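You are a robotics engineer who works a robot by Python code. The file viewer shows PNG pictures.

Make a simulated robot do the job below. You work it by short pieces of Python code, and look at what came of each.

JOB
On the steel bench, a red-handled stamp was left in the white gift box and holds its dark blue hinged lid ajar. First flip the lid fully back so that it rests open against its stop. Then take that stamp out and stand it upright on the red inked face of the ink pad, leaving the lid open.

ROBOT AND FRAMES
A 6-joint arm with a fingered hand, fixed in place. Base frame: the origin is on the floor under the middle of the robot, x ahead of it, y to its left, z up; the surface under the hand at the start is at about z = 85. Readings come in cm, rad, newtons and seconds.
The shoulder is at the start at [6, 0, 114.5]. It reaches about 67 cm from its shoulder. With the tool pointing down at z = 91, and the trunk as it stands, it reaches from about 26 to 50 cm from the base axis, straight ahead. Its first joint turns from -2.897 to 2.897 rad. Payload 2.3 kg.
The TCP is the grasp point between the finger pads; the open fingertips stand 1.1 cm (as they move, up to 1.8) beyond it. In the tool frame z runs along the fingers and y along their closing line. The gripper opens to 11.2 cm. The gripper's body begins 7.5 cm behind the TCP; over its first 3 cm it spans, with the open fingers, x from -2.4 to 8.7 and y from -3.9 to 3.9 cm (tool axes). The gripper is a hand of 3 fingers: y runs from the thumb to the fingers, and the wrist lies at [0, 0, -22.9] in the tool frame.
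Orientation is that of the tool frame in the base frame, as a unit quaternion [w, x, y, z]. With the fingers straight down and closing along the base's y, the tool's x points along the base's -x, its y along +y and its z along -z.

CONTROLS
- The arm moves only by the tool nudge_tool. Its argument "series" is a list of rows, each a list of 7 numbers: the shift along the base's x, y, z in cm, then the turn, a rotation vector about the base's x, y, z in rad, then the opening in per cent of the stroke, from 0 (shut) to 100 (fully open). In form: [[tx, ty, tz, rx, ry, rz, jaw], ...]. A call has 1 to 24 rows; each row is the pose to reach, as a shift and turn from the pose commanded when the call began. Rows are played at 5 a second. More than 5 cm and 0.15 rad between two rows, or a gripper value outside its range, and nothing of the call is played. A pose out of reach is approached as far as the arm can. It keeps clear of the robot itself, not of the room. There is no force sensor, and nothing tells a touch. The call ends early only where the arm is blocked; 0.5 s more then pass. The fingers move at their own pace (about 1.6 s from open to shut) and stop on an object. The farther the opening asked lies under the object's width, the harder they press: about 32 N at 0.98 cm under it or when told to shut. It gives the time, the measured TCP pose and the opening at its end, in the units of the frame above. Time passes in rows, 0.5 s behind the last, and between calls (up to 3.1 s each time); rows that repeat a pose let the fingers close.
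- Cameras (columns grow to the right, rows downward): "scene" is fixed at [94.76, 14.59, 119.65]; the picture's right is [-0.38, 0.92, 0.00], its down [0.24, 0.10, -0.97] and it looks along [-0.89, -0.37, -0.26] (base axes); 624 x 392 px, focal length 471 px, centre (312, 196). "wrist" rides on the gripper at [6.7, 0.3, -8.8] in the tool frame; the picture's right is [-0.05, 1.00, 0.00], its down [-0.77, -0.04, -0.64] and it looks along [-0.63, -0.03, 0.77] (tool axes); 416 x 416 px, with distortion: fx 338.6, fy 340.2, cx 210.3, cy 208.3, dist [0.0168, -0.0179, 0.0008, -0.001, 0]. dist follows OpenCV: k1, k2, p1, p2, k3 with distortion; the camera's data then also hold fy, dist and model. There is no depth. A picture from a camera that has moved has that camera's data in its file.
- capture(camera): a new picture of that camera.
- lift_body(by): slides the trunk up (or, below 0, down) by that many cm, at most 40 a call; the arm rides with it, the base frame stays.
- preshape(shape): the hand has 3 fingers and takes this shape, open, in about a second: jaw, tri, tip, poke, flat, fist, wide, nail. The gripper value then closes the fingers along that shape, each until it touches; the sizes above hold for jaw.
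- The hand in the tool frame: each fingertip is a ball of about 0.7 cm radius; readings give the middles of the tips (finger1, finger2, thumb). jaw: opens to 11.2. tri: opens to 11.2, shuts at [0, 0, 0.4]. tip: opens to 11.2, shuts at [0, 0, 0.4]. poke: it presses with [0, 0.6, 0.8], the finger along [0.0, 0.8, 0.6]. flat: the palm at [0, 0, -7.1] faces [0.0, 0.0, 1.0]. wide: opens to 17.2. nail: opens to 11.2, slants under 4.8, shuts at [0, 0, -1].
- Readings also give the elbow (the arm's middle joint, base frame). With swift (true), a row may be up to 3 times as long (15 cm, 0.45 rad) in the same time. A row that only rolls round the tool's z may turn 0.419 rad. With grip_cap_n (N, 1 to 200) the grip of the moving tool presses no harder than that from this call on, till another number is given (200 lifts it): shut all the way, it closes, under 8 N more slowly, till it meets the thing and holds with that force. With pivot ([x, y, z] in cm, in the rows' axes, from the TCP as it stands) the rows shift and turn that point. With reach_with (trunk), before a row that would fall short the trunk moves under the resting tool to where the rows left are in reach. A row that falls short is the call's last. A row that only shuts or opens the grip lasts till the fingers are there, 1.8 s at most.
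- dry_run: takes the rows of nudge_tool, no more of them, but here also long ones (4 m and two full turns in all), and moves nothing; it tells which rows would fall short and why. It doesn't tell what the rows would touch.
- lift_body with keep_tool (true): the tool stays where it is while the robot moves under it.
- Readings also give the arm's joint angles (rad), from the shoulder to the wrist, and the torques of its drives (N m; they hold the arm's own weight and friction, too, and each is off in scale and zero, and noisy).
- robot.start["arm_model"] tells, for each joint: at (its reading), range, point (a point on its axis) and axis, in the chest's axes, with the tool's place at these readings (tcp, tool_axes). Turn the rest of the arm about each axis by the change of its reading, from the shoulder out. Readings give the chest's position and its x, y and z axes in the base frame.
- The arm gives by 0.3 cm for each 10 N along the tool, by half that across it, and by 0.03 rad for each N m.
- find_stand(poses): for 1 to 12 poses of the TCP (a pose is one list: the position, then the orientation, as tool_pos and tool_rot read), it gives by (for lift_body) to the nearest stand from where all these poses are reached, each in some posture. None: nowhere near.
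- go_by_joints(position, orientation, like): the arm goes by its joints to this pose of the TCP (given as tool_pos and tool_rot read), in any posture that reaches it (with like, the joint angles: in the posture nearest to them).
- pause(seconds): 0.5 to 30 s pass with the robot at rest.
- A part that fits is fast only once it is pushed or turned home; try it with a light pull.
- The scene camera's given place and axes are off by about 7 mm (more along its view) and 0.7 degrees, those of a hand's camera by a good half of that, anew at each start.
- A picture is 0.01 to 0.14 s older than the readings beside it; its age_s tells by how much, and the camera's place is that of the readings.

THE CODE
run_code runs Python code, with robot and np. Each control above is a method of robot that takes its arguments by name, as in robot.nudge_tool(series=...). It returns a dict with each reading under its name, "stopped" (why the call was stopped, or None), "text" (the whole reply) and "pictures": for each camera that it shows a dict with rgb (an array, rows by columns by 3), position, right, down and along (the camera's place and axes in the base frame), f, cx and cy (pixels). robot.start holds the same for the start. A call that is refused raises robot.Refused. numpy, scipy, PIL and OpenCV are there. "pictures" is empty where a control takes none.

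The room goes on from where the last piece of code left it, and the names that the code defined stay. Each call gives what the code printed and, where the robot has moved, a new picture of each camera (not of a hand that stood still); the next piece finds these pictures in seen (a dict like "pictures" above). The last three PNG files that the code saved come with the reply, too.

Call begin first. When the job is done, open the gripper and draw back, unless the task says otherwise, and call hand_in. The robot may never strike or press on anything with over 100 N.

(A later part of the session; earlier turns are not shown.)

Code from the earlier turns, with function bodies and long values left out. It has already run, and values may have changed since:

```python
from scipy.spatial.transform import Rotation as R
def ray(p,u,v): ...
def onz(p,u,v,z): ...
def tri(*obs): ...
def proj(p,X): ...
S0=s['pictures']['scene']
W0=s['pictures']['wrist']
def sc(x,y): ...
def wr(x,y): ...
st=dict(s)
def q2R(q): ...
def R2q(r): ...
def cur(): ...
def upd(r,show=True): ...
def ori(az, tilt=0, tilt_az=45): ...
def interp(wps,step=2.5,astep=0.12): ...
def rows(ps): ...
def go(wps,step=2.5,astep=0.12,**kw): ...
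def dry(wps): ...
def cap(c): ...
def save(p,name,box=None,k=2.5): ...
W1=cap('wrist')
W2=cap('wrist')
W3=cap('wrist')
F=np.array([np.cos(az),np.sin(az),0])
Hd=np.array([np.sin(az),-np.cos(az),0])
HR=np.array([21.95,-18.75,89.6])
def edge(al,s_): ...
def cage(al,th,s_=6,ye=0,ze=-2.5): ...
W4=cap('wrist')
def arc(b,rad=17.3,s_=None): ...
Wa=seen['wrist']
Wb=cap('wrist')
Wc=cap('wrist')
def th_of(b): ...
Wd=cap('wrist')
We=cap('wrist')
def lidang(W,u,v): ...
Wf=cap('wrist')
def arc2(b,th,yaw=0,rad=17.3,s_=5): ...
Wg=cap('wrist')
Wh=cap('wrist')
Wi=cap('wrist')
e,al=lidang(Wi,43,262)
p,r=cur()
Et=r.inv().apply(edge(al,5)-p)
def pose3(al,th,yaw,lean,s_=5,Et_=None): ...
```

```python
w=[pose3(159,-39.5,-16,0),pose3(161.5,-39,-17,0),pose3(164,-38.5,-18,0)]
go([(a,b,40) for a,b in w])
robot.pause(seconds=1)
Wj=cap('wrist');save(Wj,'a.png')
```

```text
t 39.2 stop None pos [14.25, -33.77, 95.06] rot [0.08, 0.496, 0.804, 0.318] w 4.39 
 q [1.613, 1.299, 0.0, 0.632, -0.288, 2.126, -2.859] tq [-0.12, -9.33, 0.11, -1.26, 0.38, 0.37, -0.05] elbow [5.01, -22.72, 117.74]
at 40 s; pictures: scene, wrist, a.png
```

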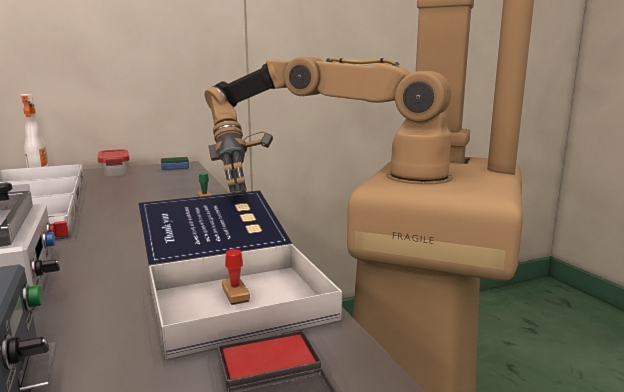

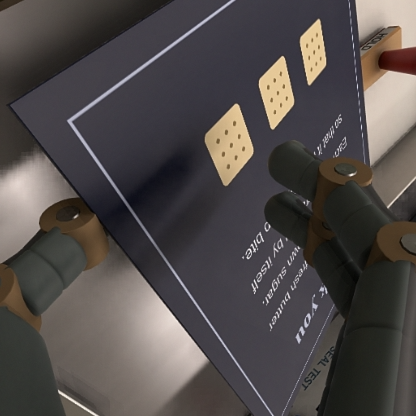

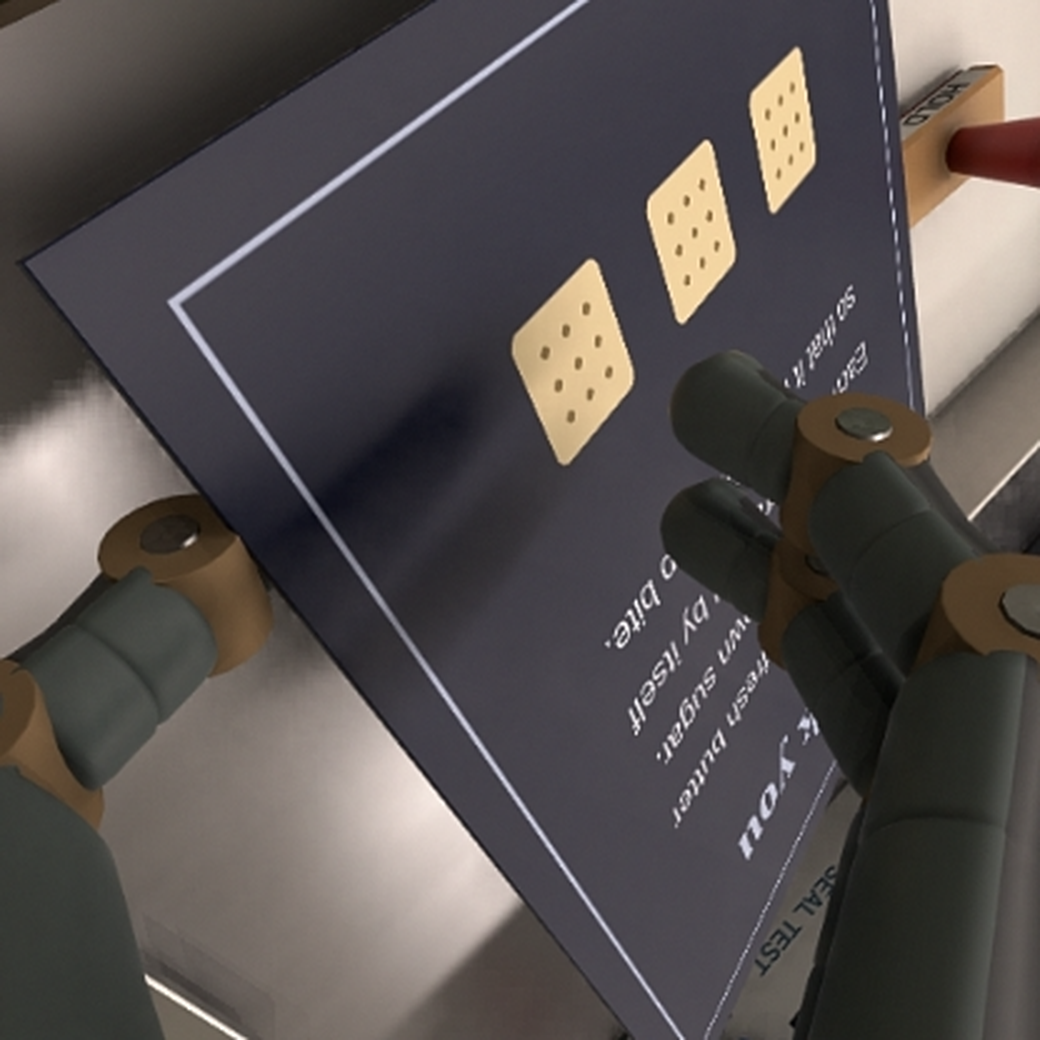

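```python
print(lidang(Wj,18,262))
def Ej(j): return Et+np.array([0,-(j-38)*0.056,0])
w=[(*pose3(166,-38,-18,0,Et_=Ej(44)),44),(*pose3(168,-37.5,-18,0,Et_=Ej(48)),48),(*pose3(170,-37,-18,0,Et_=Ej(52)),52)]
go(w)
robot.pause(seconds=1)
Wk=cap('wrist');save(Wk,'a.png')
```

```text
(np.float64(0.13), np.float64(165.3))
t 41.1 stop None pos [14.42, -33.7, 93.62] rot [0.073, 0.495, 0.808, 0.312] w 5.72 
 q [1.599, 1.316, 0.0, 0.661, -0.255, 2.042, -2.826] tq [-0.02, -9.35, 0.01, -1.16, 0.36, 0.34, -0.07] elbow [5.41, -22.92, 117.36]
at 42 s; pictures: scene, wrist, a.png
```

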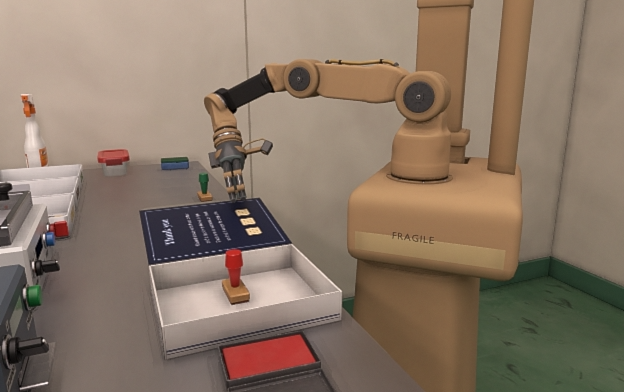

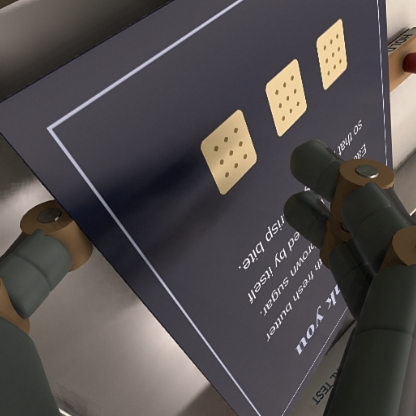

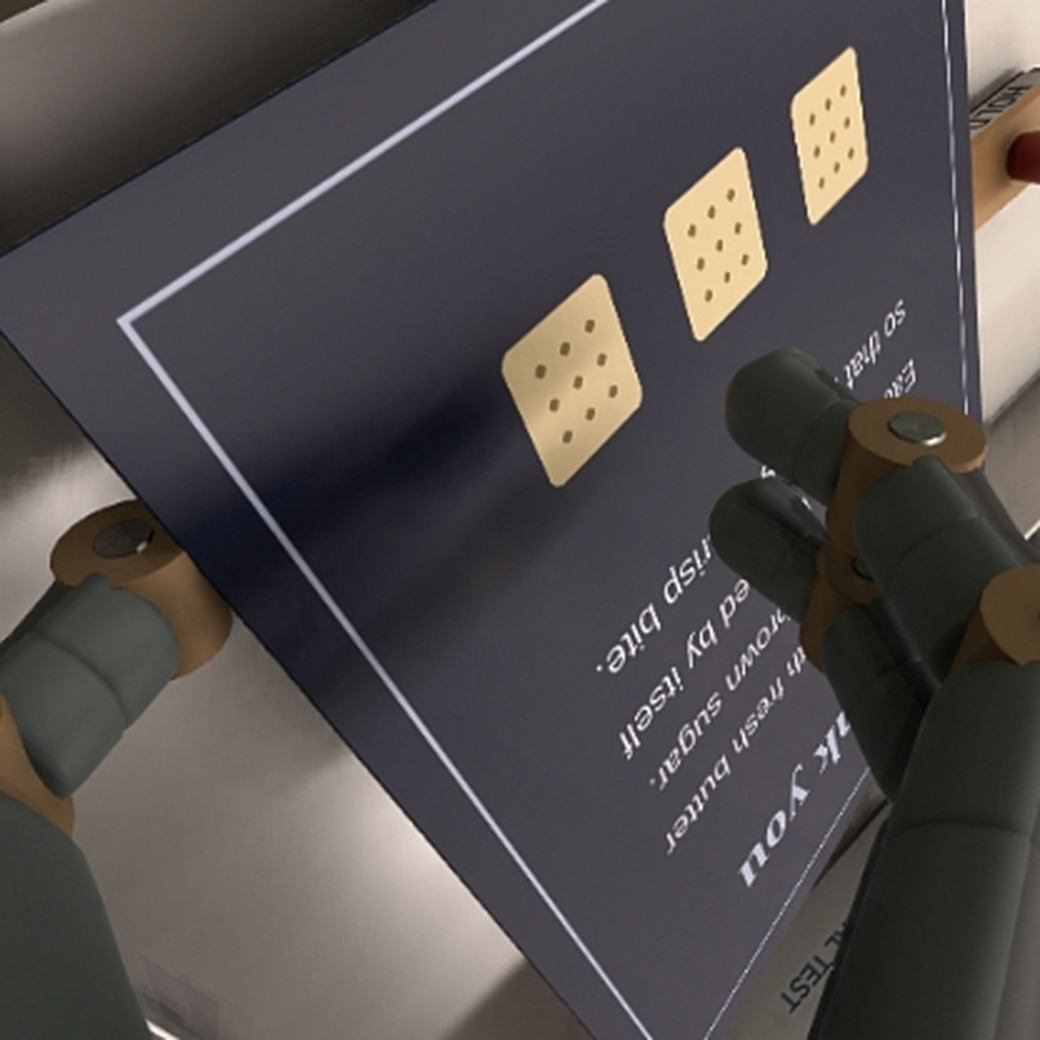

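```python
def tips():
    p,r=cur();return p+r.apply(st['fingertips'])
def lidS(S,u,v,s_=24.1):
    o,d=ray(S,u,v);return min((round(float(np.linalg.norm(np.cross(edge(a,s_)-o,d))),2),round(float(a),1)) for a in np.arange(100,200,.1))
print(tips())
w=[(*pose3(a,-36.5,-18,0,Et_=Ej(52)),52) for a in (172,174,176)]
go(w)
robot.pause(seconds=1)
print(tips())
Wl=cap('wrist');save(Wl,'a.png')
Sl=cap('scene');save(Sl,'b.png',(120,150,360,370),5)
```

```text
[[ 16.75 -31.52  95.44]
 [ 17.76 -33.23  95.1 ]
 [ 11.81 -34.77  91.29]]
t 43.2 stop None pos [14.41, -33.72, 91.12] rot [0.075, 0.5, 0.808, 0.303] w 5.76 
 q [1.599, 1.356, 0.0, 0.681, -0.206, 1.937, -2.787] tq [-0.01, -9.22, 0.13, -1.26, 0.36, 0.37, -0.06] elbow [5.46, -22.89, 116.43]
[[ 16.78 -31.54  92.88]
 [ 17.77 -33.26  92.56]
 [ 11.67 -34.71  88.82]]
at 44 s; pictures: scene, wrist, a.png, b.png
```

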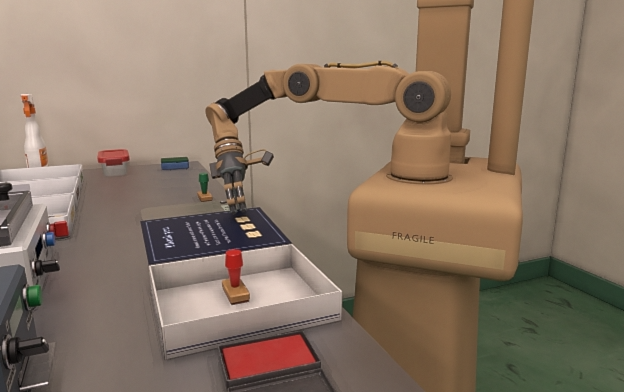

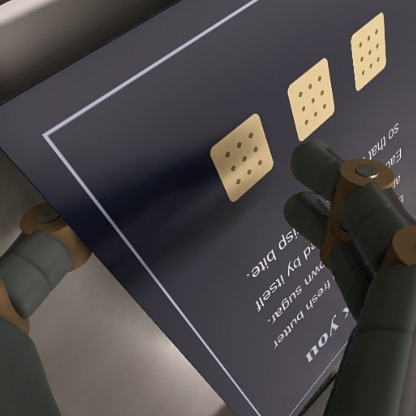

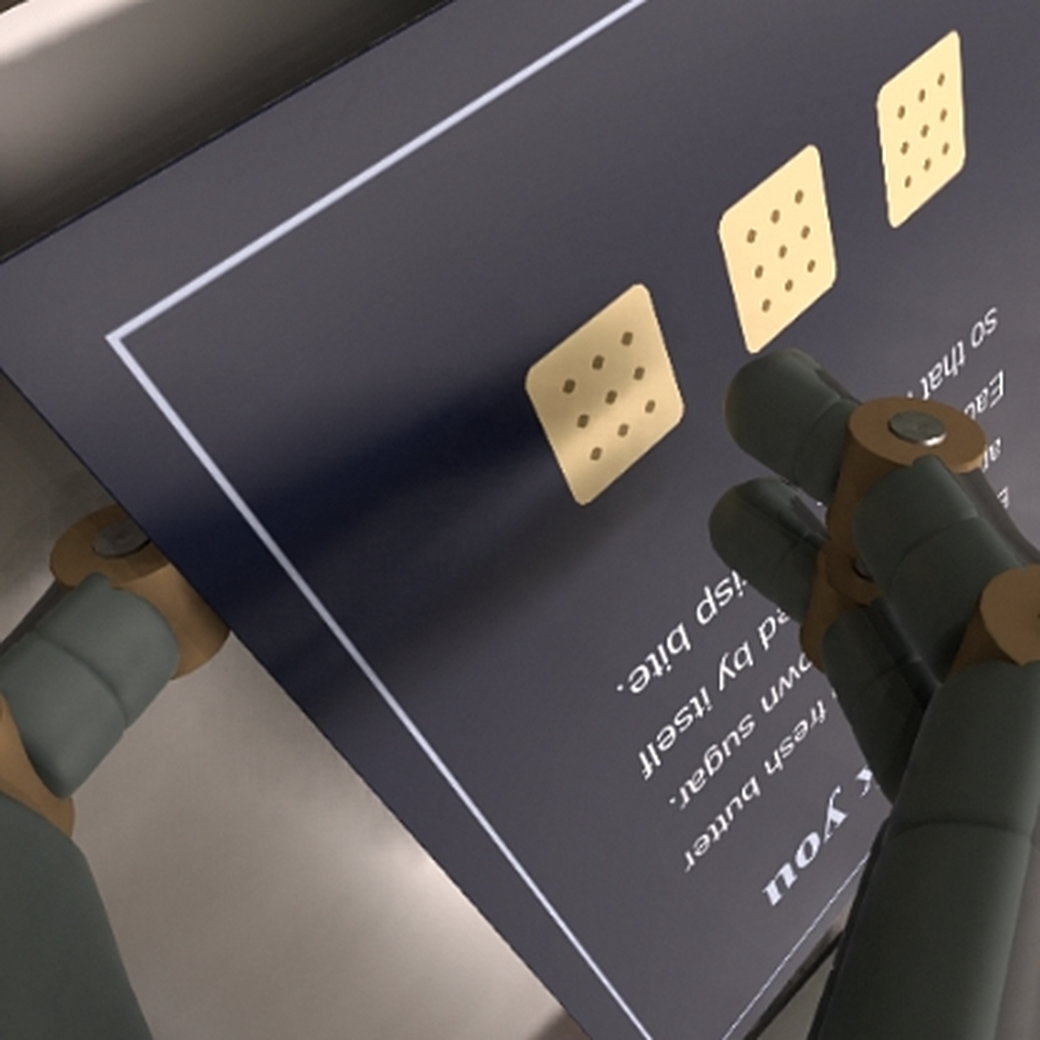

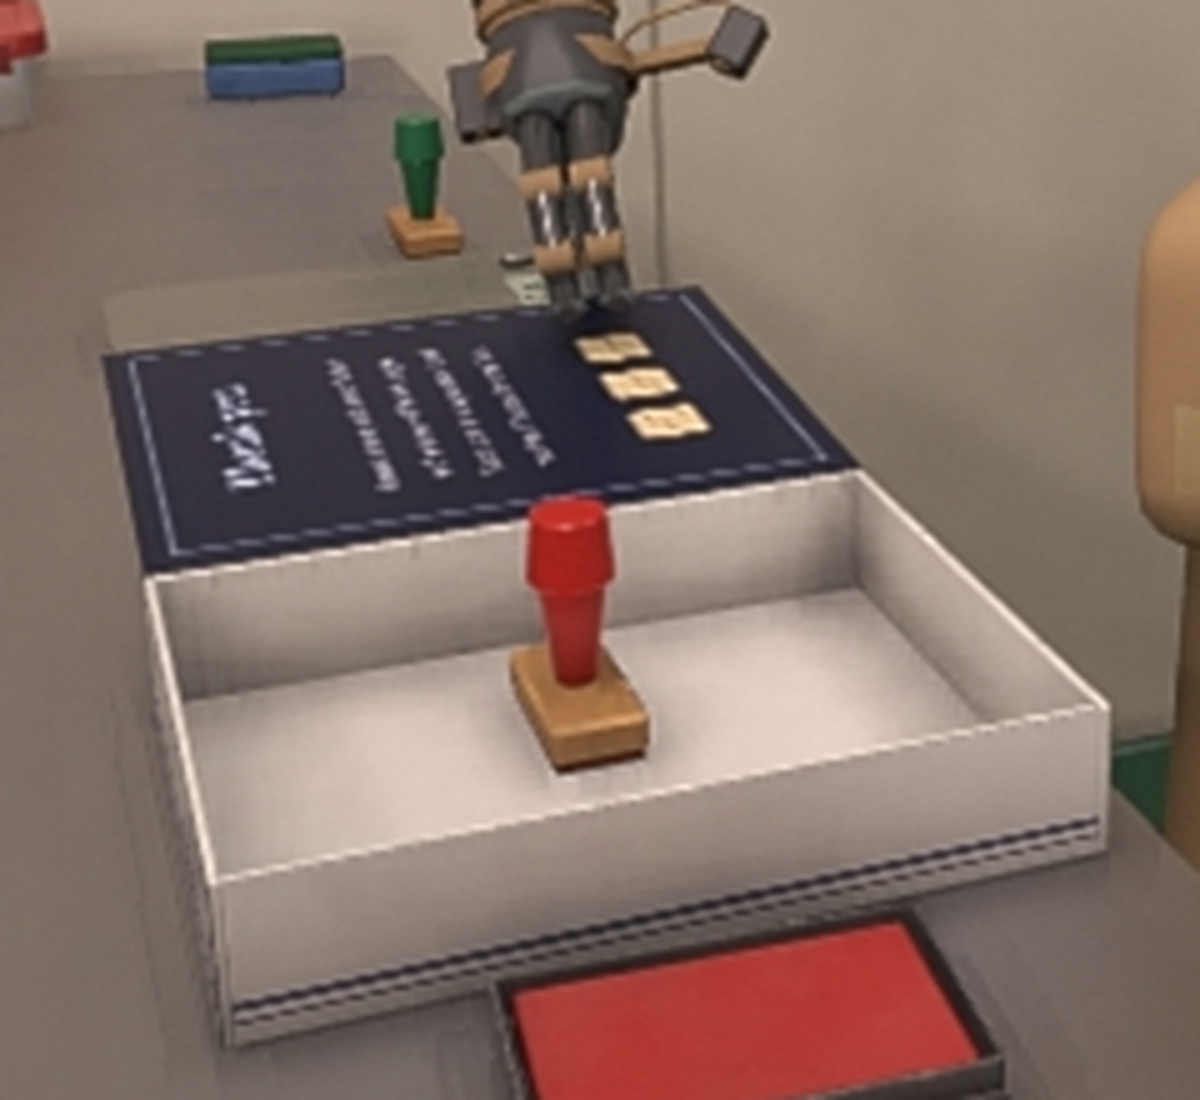

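```python
print(lidS(Sl,120+102/5-.5,150+357/5-.5))
w=[(*pose3(a,-36.5,-18,0,Et_=Ej(j)),j) for a,j in ((177,56),(178.5,60),(180,64),(181,64))]
go(w)
robot.pause(seconds=1)
print(tips())
Wm=cap('wrist');save(Wm,'a.png')
Sm=cap('scene');save(Sm,'b.png',(120,150,360,370),5)
```

```text
(1.16, 176.4)
t 45.5 stop None pos [14.51, -33.88, 90.07] rot [0.073, 0.496, 0.81, 0.304] w 7.18 
 q [1.592, 1.415, 0.0, 0.602, -0.218, 1.96, -2.793] tq [-0.57, -8.68, 0.13, -1.58, 0.25, 0.46, -0.1] elbow [5.55, -23.03, 114.8]
[[ 17.46 -31.53  92.21]
 [ 18.52 -33.14  91.89]
 [ 11.26 -35.24  87.34]]
at 46 s; pictures: scene, wrist, a.png, b.png
```

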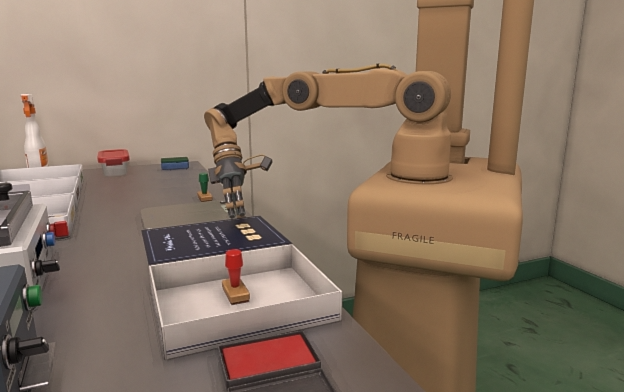

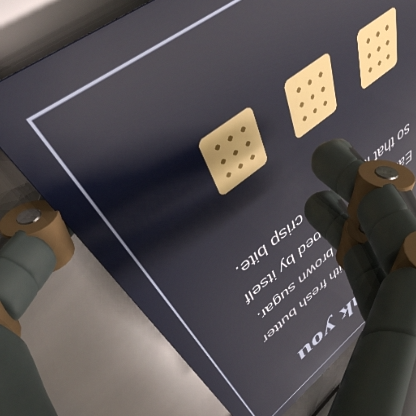

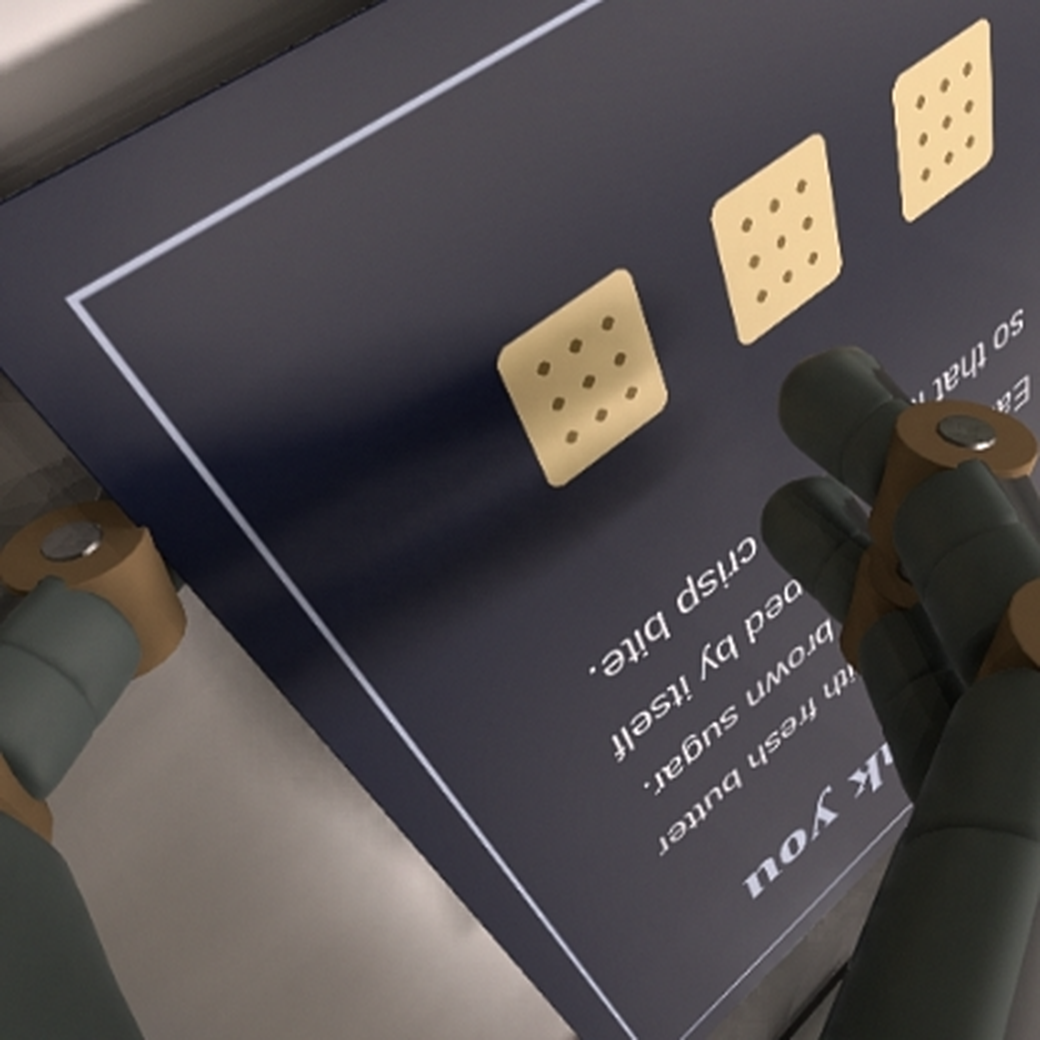

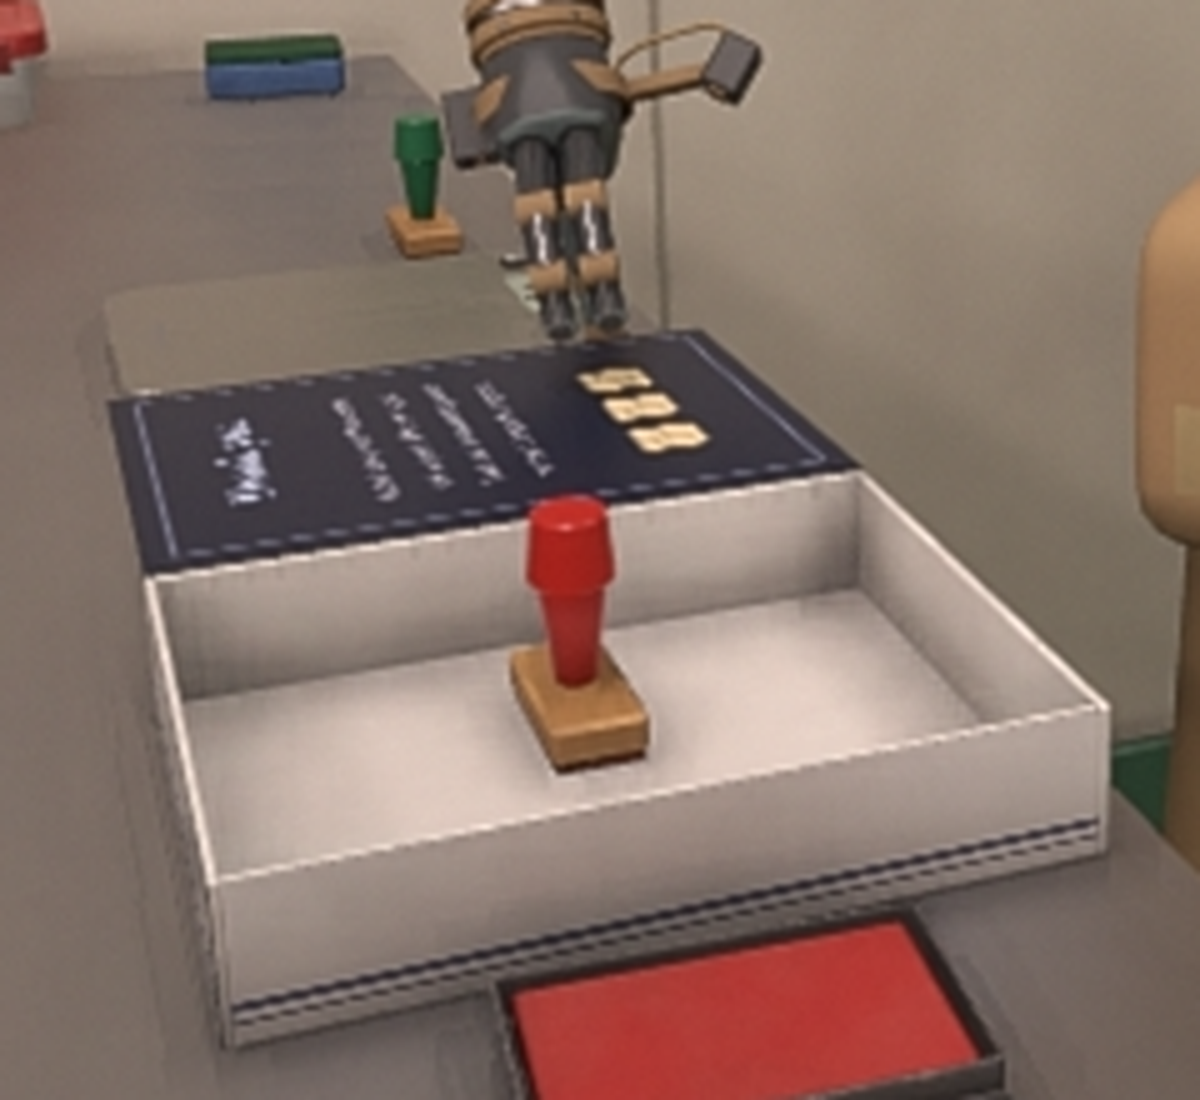

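```python
Tt=np.array(st['fingertips'][2])
def thumbpose(f,z,th,yaw=-18,s_=4.1):
    r=ori(134.8+yaw,th,44.8);T=HR+f*F+s_*Hd;T[2]=z
    return (T-r.apply(Tt),r)
T=tips()[2];print((T-HR)@F,(T-HR)@Hd)
w=[thumbpose(-19.2,86.8,-36),thumbpose(-19.2,86.3,-35),thumbpose(-19.6,86.2,-34),thumbpose(-20,86.2,-33),thumbpose(-20.4,86.2,-32),thumbpose(-20.8,86.2,-31),thumbpose(-21.3,86.2,-30),thumbpose(-22,86.3,-28)]
t=robot.dry_run(series=rows([(a,b,64) for a,b in w]))['text'];print(t)
if 'every row' in t:
    go([(a,b,64) for a,b in w[:2]]);robot.pause(seconds=.5);print(tips())
    save(cap('scene'),'b.png',(120,150,360,370),5)
```

```text
-19.205988646117707 4.170167582676203
every row is in reach
fingertips at the last pose, as now bent (base frame): [[15.9, -32.9, 90.2], [16.9, -34.6, 89.9], [9.3, -37.0, 86.4]]
t 47.2 stop None pos [14.58, -33.68, 89.13] rot [0.072, 0.503, 0.811, 0.292] w 7.18 
 q [1.588, 1.393, 0.0, 0.693, -0.166, 1.841, -2.752] tq [-0.64, -8.56, 0.09, -1.36, 0.22, 0.42, -0.05] elbow [5.63, -22.99, 115.62]
[[ 17.6  -31.32  91.17]
 [ 18.63 -32.95  90.86]
 [ 11.27 -35.05  86.48]]
at 48 s; pictures: scene, wrist, b.png
```

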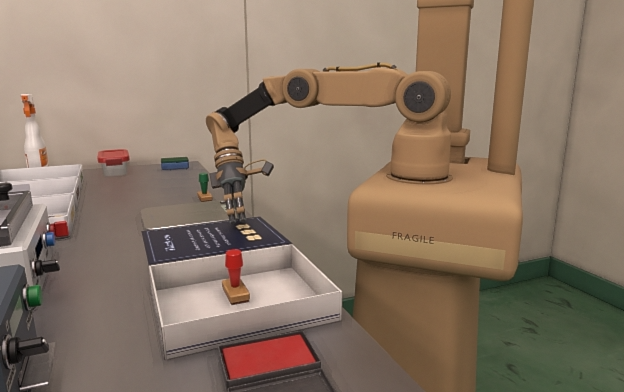

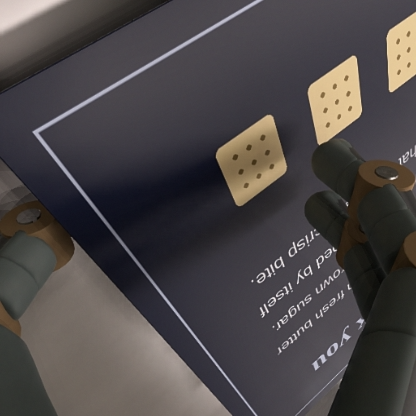

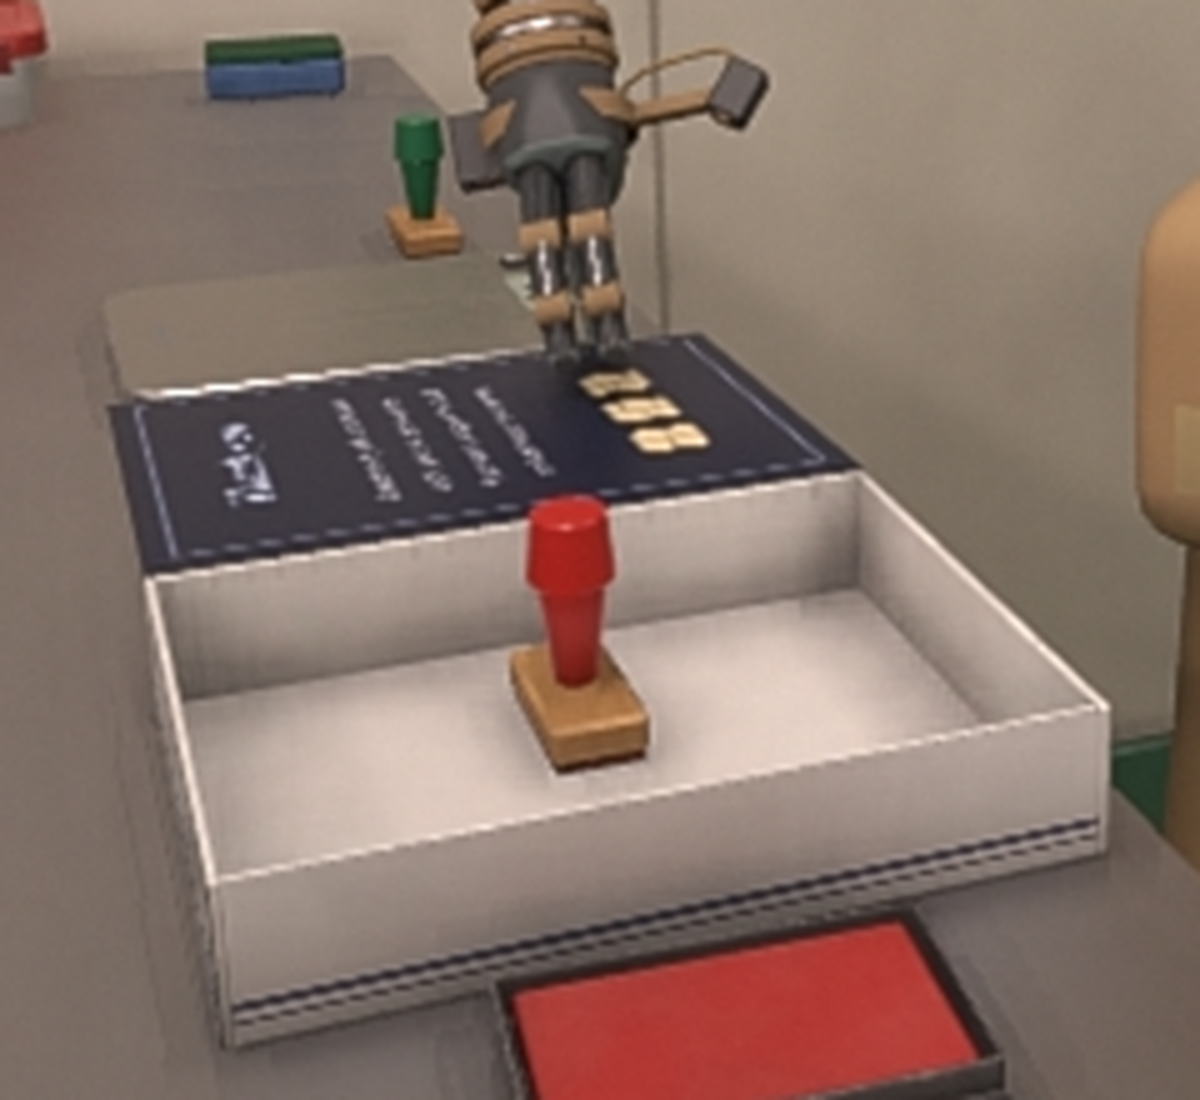

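```python
w=[thumbpose(-19.6,86.4,-34.5),thumbpose(-20,86.4,-34),thumbpose(-20.4,86.4,-33.5),thumbpose(-20.8,86.4,-33),thumbpose(-21.3,86.5,-32),thumbpose(-22,86.8,-30)]
t=robot.dry_run(series=rows([(a,b,64) for a,b in w]))['text'];print(t)
if 'every row' in t:
    go([(a,b,64) for a,b in w]);robot.pause(seconds=.5);print(tips())
    save(cap('scene'),'b.png',(120,150,360,370),5)
```

```text
every row is in reach
fingertips at the last pose, as now bent (base frame): [[15.7, -33.0, 90.8], [16.8, -34.7, 90.5], [9.2, -37.1, 86.7]]
t 49.3 stop None pos [12.63, -35.74, 88.84] rot [0.059, 0.503, 0.825, 0.25] w 7.18 
 q [1.599, 1.47, 0.0, 0.478, -0.281, 1.937, -2.768] tq [-0.37, -8.84, 0.13, -1.6, 0.25, 0.33, -0.07] elbow [5.34, -23.06, 113.77]
[[ 15.73 -33.22  90.53]
 [ 16.77 -34.85  90.26]
 [  9.18 -37.32  86.51]]
at 50 s; pictures: scene, wrist, b.png
```

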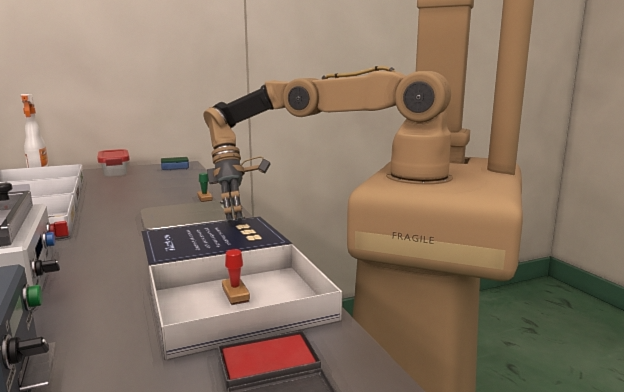

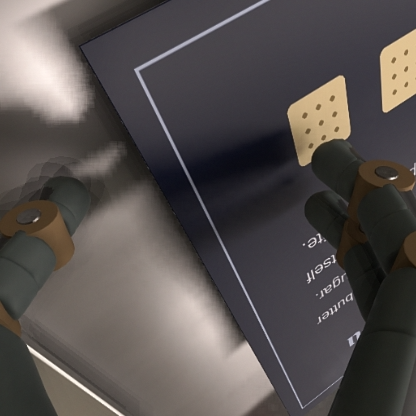

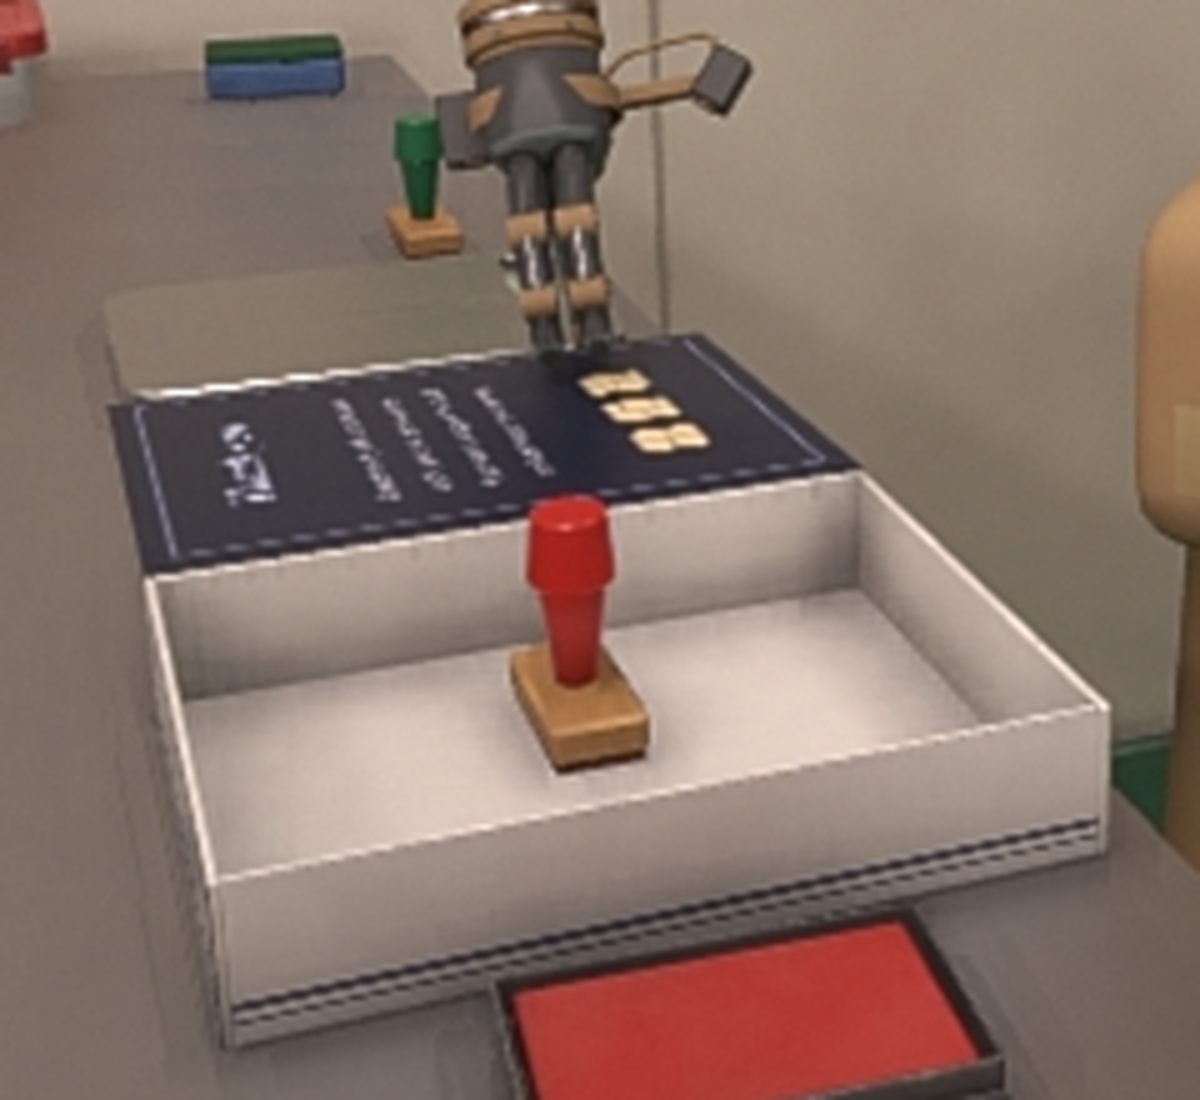

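```python
go([(*thumbpose(-22.2,89,-28),64),(*thumbpose(-22.2,94,-22),64),((18,-31,104),ori(120,-5,44.8),64)],step=2,astep=.1)
go([((30,-24,106),ori(90),64)],step=3,astep=.13)
V1=cap('wrist');save(V1,'a.png')
go([((38,-21,103),ori(44.8),64)],step=3,astep=.13)
V2=cap('wrist');save(V2,'b.png')
```

```text
t 52.5 stop None pos [17.98, -30.81, 104.33] rot [0.013, 0.5, 0.865, 0.041] w 7.18 
 q [1.25, 0.492, 0.0, 1.508, -0.314, 1.395, -2.201] tq [-0.5, -6.53, 0.02, -1.66, 0.07, 0.08, -0.12] elbow [10.64, -12.63, 132.95]
t 54.1 stop None pos [29.82, -23.92, 105.59] rot [0.0, 0.71, 0.704, 0.002] w 7.18 
 q [0.789, 0.475, 0.0, 1.468, -0.401, 1.419, -1.189] tq [0.05, -7.12, -0.05, -1.47, 0.14, -0.05, -0.11] elbow [15.38, -9.16, 133.21]
t 56.5 stop None pos [38.21, -21.36, 103.29] rot [-0.001, 0.923, 0.384, 0.0] w 7.18 
 q [0.586, 0.742, 0.0, 1.121, -0.445, 1.525, -0.25] tq [-0.22, -8.12, 0.05, -1.65, 0.09, 0.02, -0.11] elbow [20.61, -9.87, 129.53]
at 57 s; pictures: scene, wrist, a.png, b.png
```

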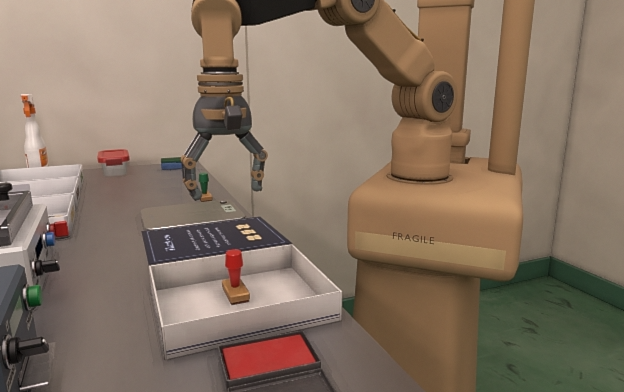

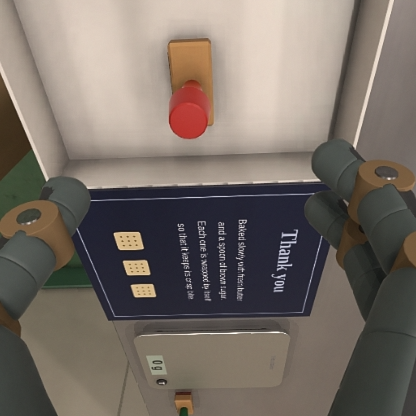

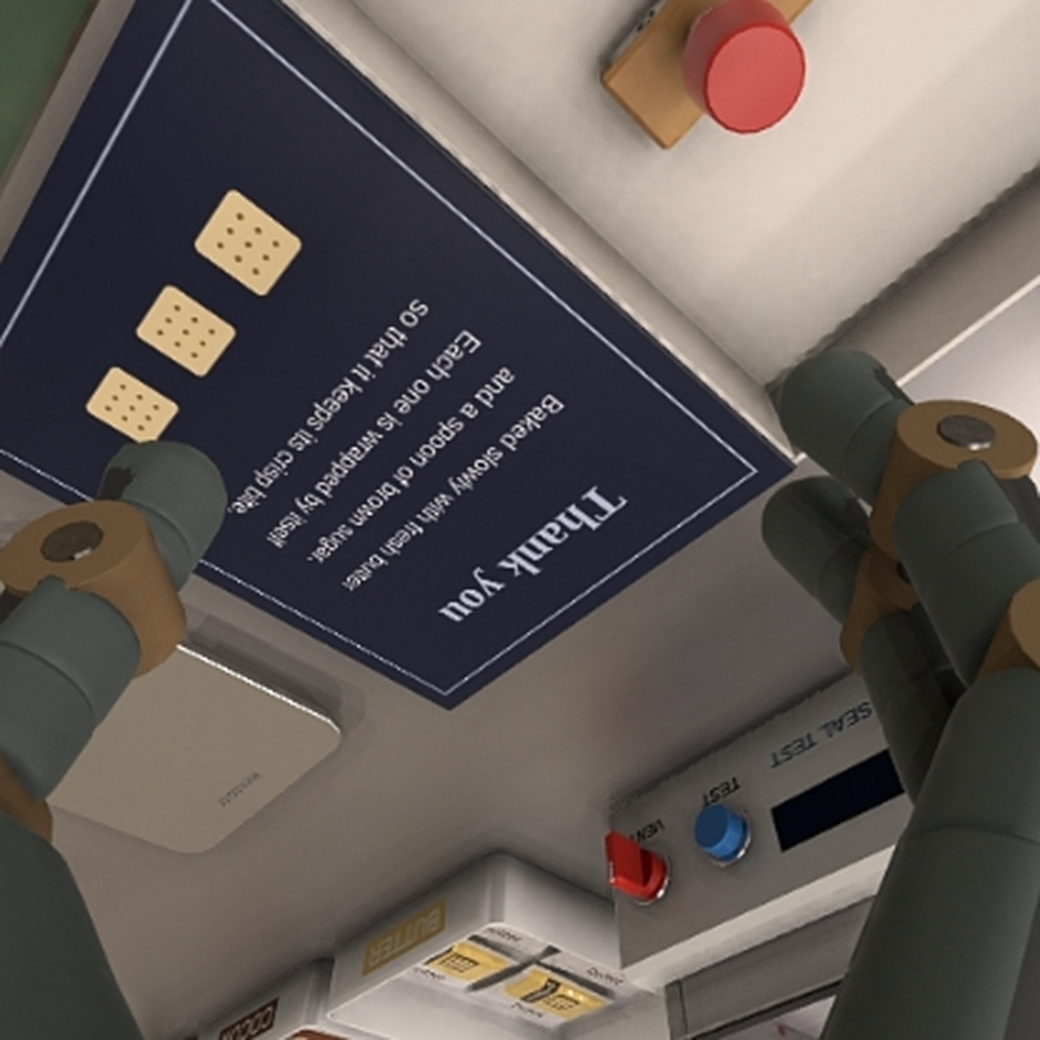

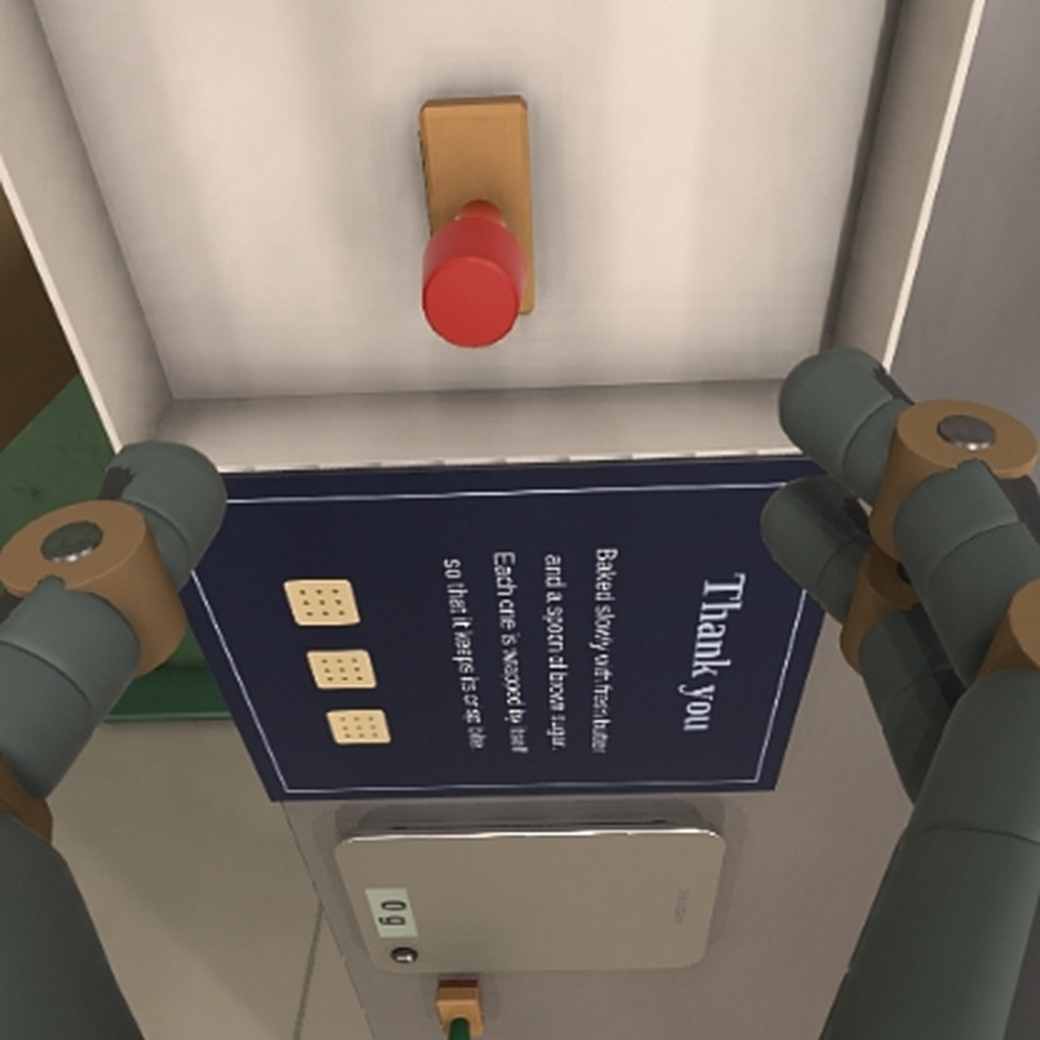

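```python
def s5(x,y): return (120+x/5-.5,150+y/5-.5)
top=[(V1,*wr(752,77)),(V2,*wr(471,301)),(Wa,*wr(771,349)),(Wb,*wr(778,347)),(Wc,*wr(774,336)),(Wd,*wr(823,331)),(We,*wr(857,329)),(Wf,*wr(896,336)),(Wg,*wr(920,284)),(Wh,*wr(967,236)),(Wi,*wr(1002,212))]
print('top',tri(*top));print('top+scene',tri(top[0],top[1],top[7],(Sm,*s5(568,513))))
from scipy.optimize import least_squares
pts={'top':top,
 'hR':[(W1,*wr(362,86)),(W2,*wr(96,314)),(W3,*wr(361,648))],
 'hL':[(W0,*wr(131,374)),(W1,*wr(438,562)),(W2,*wr(523,591)),(W3,*wr(838,645))],
 'eR':[(W1,*wr(932,132)),(W3,*wr(233,454)),(W4,*wr(569,28)),(S0,*sc(1182,222))],
 'eL':[(W0,*wr(457,730)),(W1,*wr(801,678)),(W2,*wr(855,507)),(W4,*wr(584,935))],
 'nR':[(W1,*wr(897,58)),(W3,*wr(289,265)),(S0,*sc(1208,553))],
 'nL':[(W2,*wr(831,345)),(W3,*wr(956,256)),(W4,*wr(768,750)),(Wb,*wr(956,496)),(Wd,*wr(953,468)),(S0,*sc(317,733))],
 'padA':[(W2,*wr(768,167)),(W3,*wr(768,160)),(S0,*sc(612,845))],
 'padB':[(W3,*wr(496,144)),(S0,*sc(1003,770))],
 'padD':[(W2,*wr(908,47)),(W0,*wr(690,582)),(S0,*sc(648,995))],
 'padC':[(W1,*wr(1038,228)),(W0,*wr(850,478)),(S0,*sc(1078,908))],
 'oL':[(V1,*wr(447,710)),(V2,*wr(775,789)),(Sm,*s5(108,405))],
 'oR':[(V2,*wr(270,801)),(Sm,*s5(703,333))],
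}
pts['top']=top+[(Sm,*s5(568,513))]
def corr(p,x):
    d=x[:6] if 'dist' in p else x[6:12]
    M=np.c_[p['right'],p['down'],p['along']];M2=M@R.from_rotvec(d[3:]).as_matrix()
    q=dict(p);q.update(position=p['position']+M@d[:3],right=M2[:,0],down=M2[:,1],along=M2[:,2]);return q
def BA():
    names=list(pts)
    def res(x):
        o=[x[:3]/.3,x[3:6]/.005,x[6:9]/.6,x[9:12]/.01]
        for i,n in enumerate(names):
            X=x[12+3*i:15+3*i]
            for p,u,v in pts[n]: o.append((proj(corr(p,x),X)-[u,v])/(2.5 if 'dist' in p else 0.8))
        return np.concatenate(o)
    x0=np.r_[np.zeros(12),np.concatenate([tri(*pts[n])[0] for n in names])]
    so=least_squares(res,x0,loss='soft_l1');x=so.x
    print('cam',x[:3],np.degrees(x[3:6]),x[6:9],np.degrees(x[9:12]),'rms',np.sqrt(np.mean(so.fun**2)))
    Q={n:x[12+3*i:15+3*i] for i,n in enumerate(names)}
    for n in Q:print(n,Q[n])
    return x,Q
X_,Q=BA()
PC=np.mean([Q['pad'+c] for c in 'ABCD'],0);print('pad centre',PC,np.linalg.norm(Q['padA']-Q['padB']),np.linalg.norm(Q['padA']-Q['padD']),np.degrees(np.arctan2(*(Q['padB']+Q['padC']-Q['padA']-Q['padD'])[1::-1])))
print('stamp base',[onz(corr(V2,X_),*wr(*a),86.6) for a in [(422,106),(526,102),(535,314)]])
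for z in (93,100):
    print(robot.find_stand(poses=[[*map(float,PC[:2]),z,*R2q(ori(131))],[*map(float,Q['top'][:2]),92.5,*R2q(ori(45))]])['text'])
```

```text
top (array([ 35.42, -22.43,  92.26]), [0.15, 0.57, 0.16, 0.27, 0.13, 0.03, 0.15, 0.08, 0.02, 0.14, 0.14])
top+scene (array([ 35.52, -22.43,  92.1 ]), [0.18, 0.57, 0.08, 0.64])
cam [ 0.35 -0.    0.01] [-0.03  0.01 -0.02] [-0.09 -0.12  0.97] [-0.03  0.39  0.02] rms 0.40348998797615265
top [ 35.68 -22.31  92.43]
hR [ 22.21 -18.71  89.85]
hL [ 39.18 -35.77  89.8 ]
eR [34.89 -6.08 98.77]
eL [ 51.76 -23.05  98.83]
nR [36.29 -4.67 89.6 ]
nL [ 53.31 -21.72  89.47]
padA [ 50.44 -15.37  86.19]
padB [43.81 -7.72 86.29]
padD [ 55.29 -11.29  86.31]
padC [48.56 -3.7  86.22]
oL [ 24.96 -49.96  88.79]
oR [  8.46 -32.29  89.11]
pad centre [49.52 -9.52 86.25] 10.12202064389585 6.34167982307719 131.23126373243113
stamp base [array([ 36.89, -18.89,  86.6 ]), array([ 38.91, -20.94,  86.6 ]), array([ 34.47, -25.38,  86.6 ])]
by: None
by: None
at 57 s; pictures: scene, wrist
```

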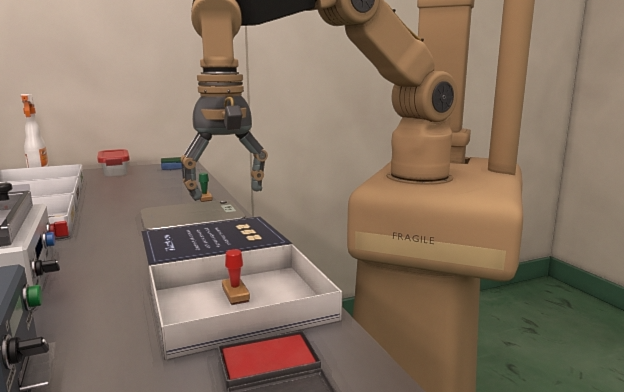

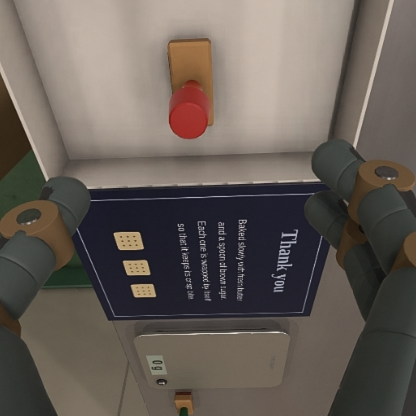

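```python
for azp,lean in [(169,0),(169,4),(169,7),(169,10),(135,6)]:
    r=ori(azp,lean,169)
    w=[((40,-18,101),ori(110),64),((46,-11,99),r,64),((49.5,-9.5,95),r,64),((49.5,-9.5,92.3),r,64)]
    print(azp,lean,robot.dry_run(series=rows([(np.array(a,float),b,c) for a,b,c in w]))['text'].split('\n')[0])
```

```text
169 0 would fall short: row 3 (row 3: the arm is stretched; short by 0.5 cm and 0.0 rad; another posture of the arm reaches the last pose; with reach_with the robot looks for a place from which the rows are in reach)
169 4 every row is in reach
169 7 every row is in reach
169 10 every row is in reach
135 6 every row is in reach
at 57 s; pictures: scene, wrist
```

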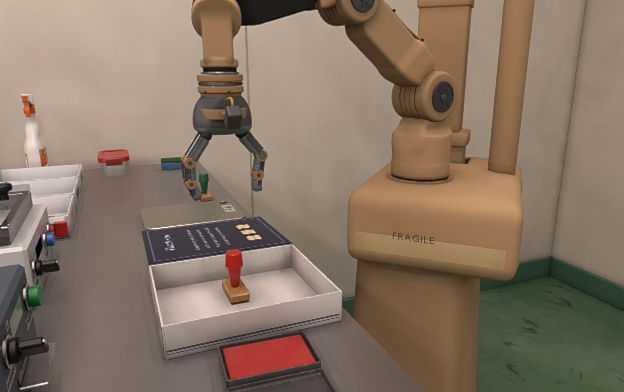

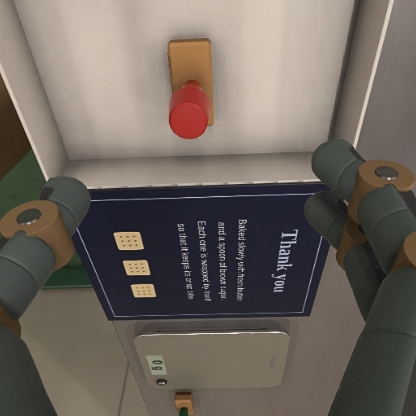

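```python
rp=ori(83,5,83);G=np.array([35.68,-22.3,91.1])
gp=G-rp.apply([0,0.1,0.4])
go([(gp+[0,0,9],rp,50),(gp+[0,0,4],rp,50)],step=1.5,astep=.12)
robot.pause(seconds=.5)
V3=cap('wrist');save(V3,'a.png')
print(proj(corr(V3,X_),Q['top'])*2.5,proj(V3,Q['top'])*2.5)
print([proj(corr(V3,X_),t)*2.5 for t in tips()],[proj(V3,t)*2.5 for t in tips()])
save(cap('scene'),'b.png',(120,150,360,370),5)
```

```text
t 58.9 stop None pos [35.6, -22.0, 95.54] rot [0.028, 0.748, 0.662, -0.031] w 5.54 
 q [0.593, 0.745, 0.0, 1.506, -0.367, 0.998, -0.67] tq [-0.43, -8.0, 0.03, -1.16, 0.09, -0.05, -0.06] elbow [20.48, -10.05, 129.28]
[515.65 359.65] [537.57 360.16]
[array([769.13, 389.5 ]), array([763.03, 507.22]), array([240.33, 470.15])] [array([796.77, 389.88]), array([787.91, 507.55]), array([266.64, 470.66])]
at 59 s; pictures: scene, wrist, a.png, b.png
```

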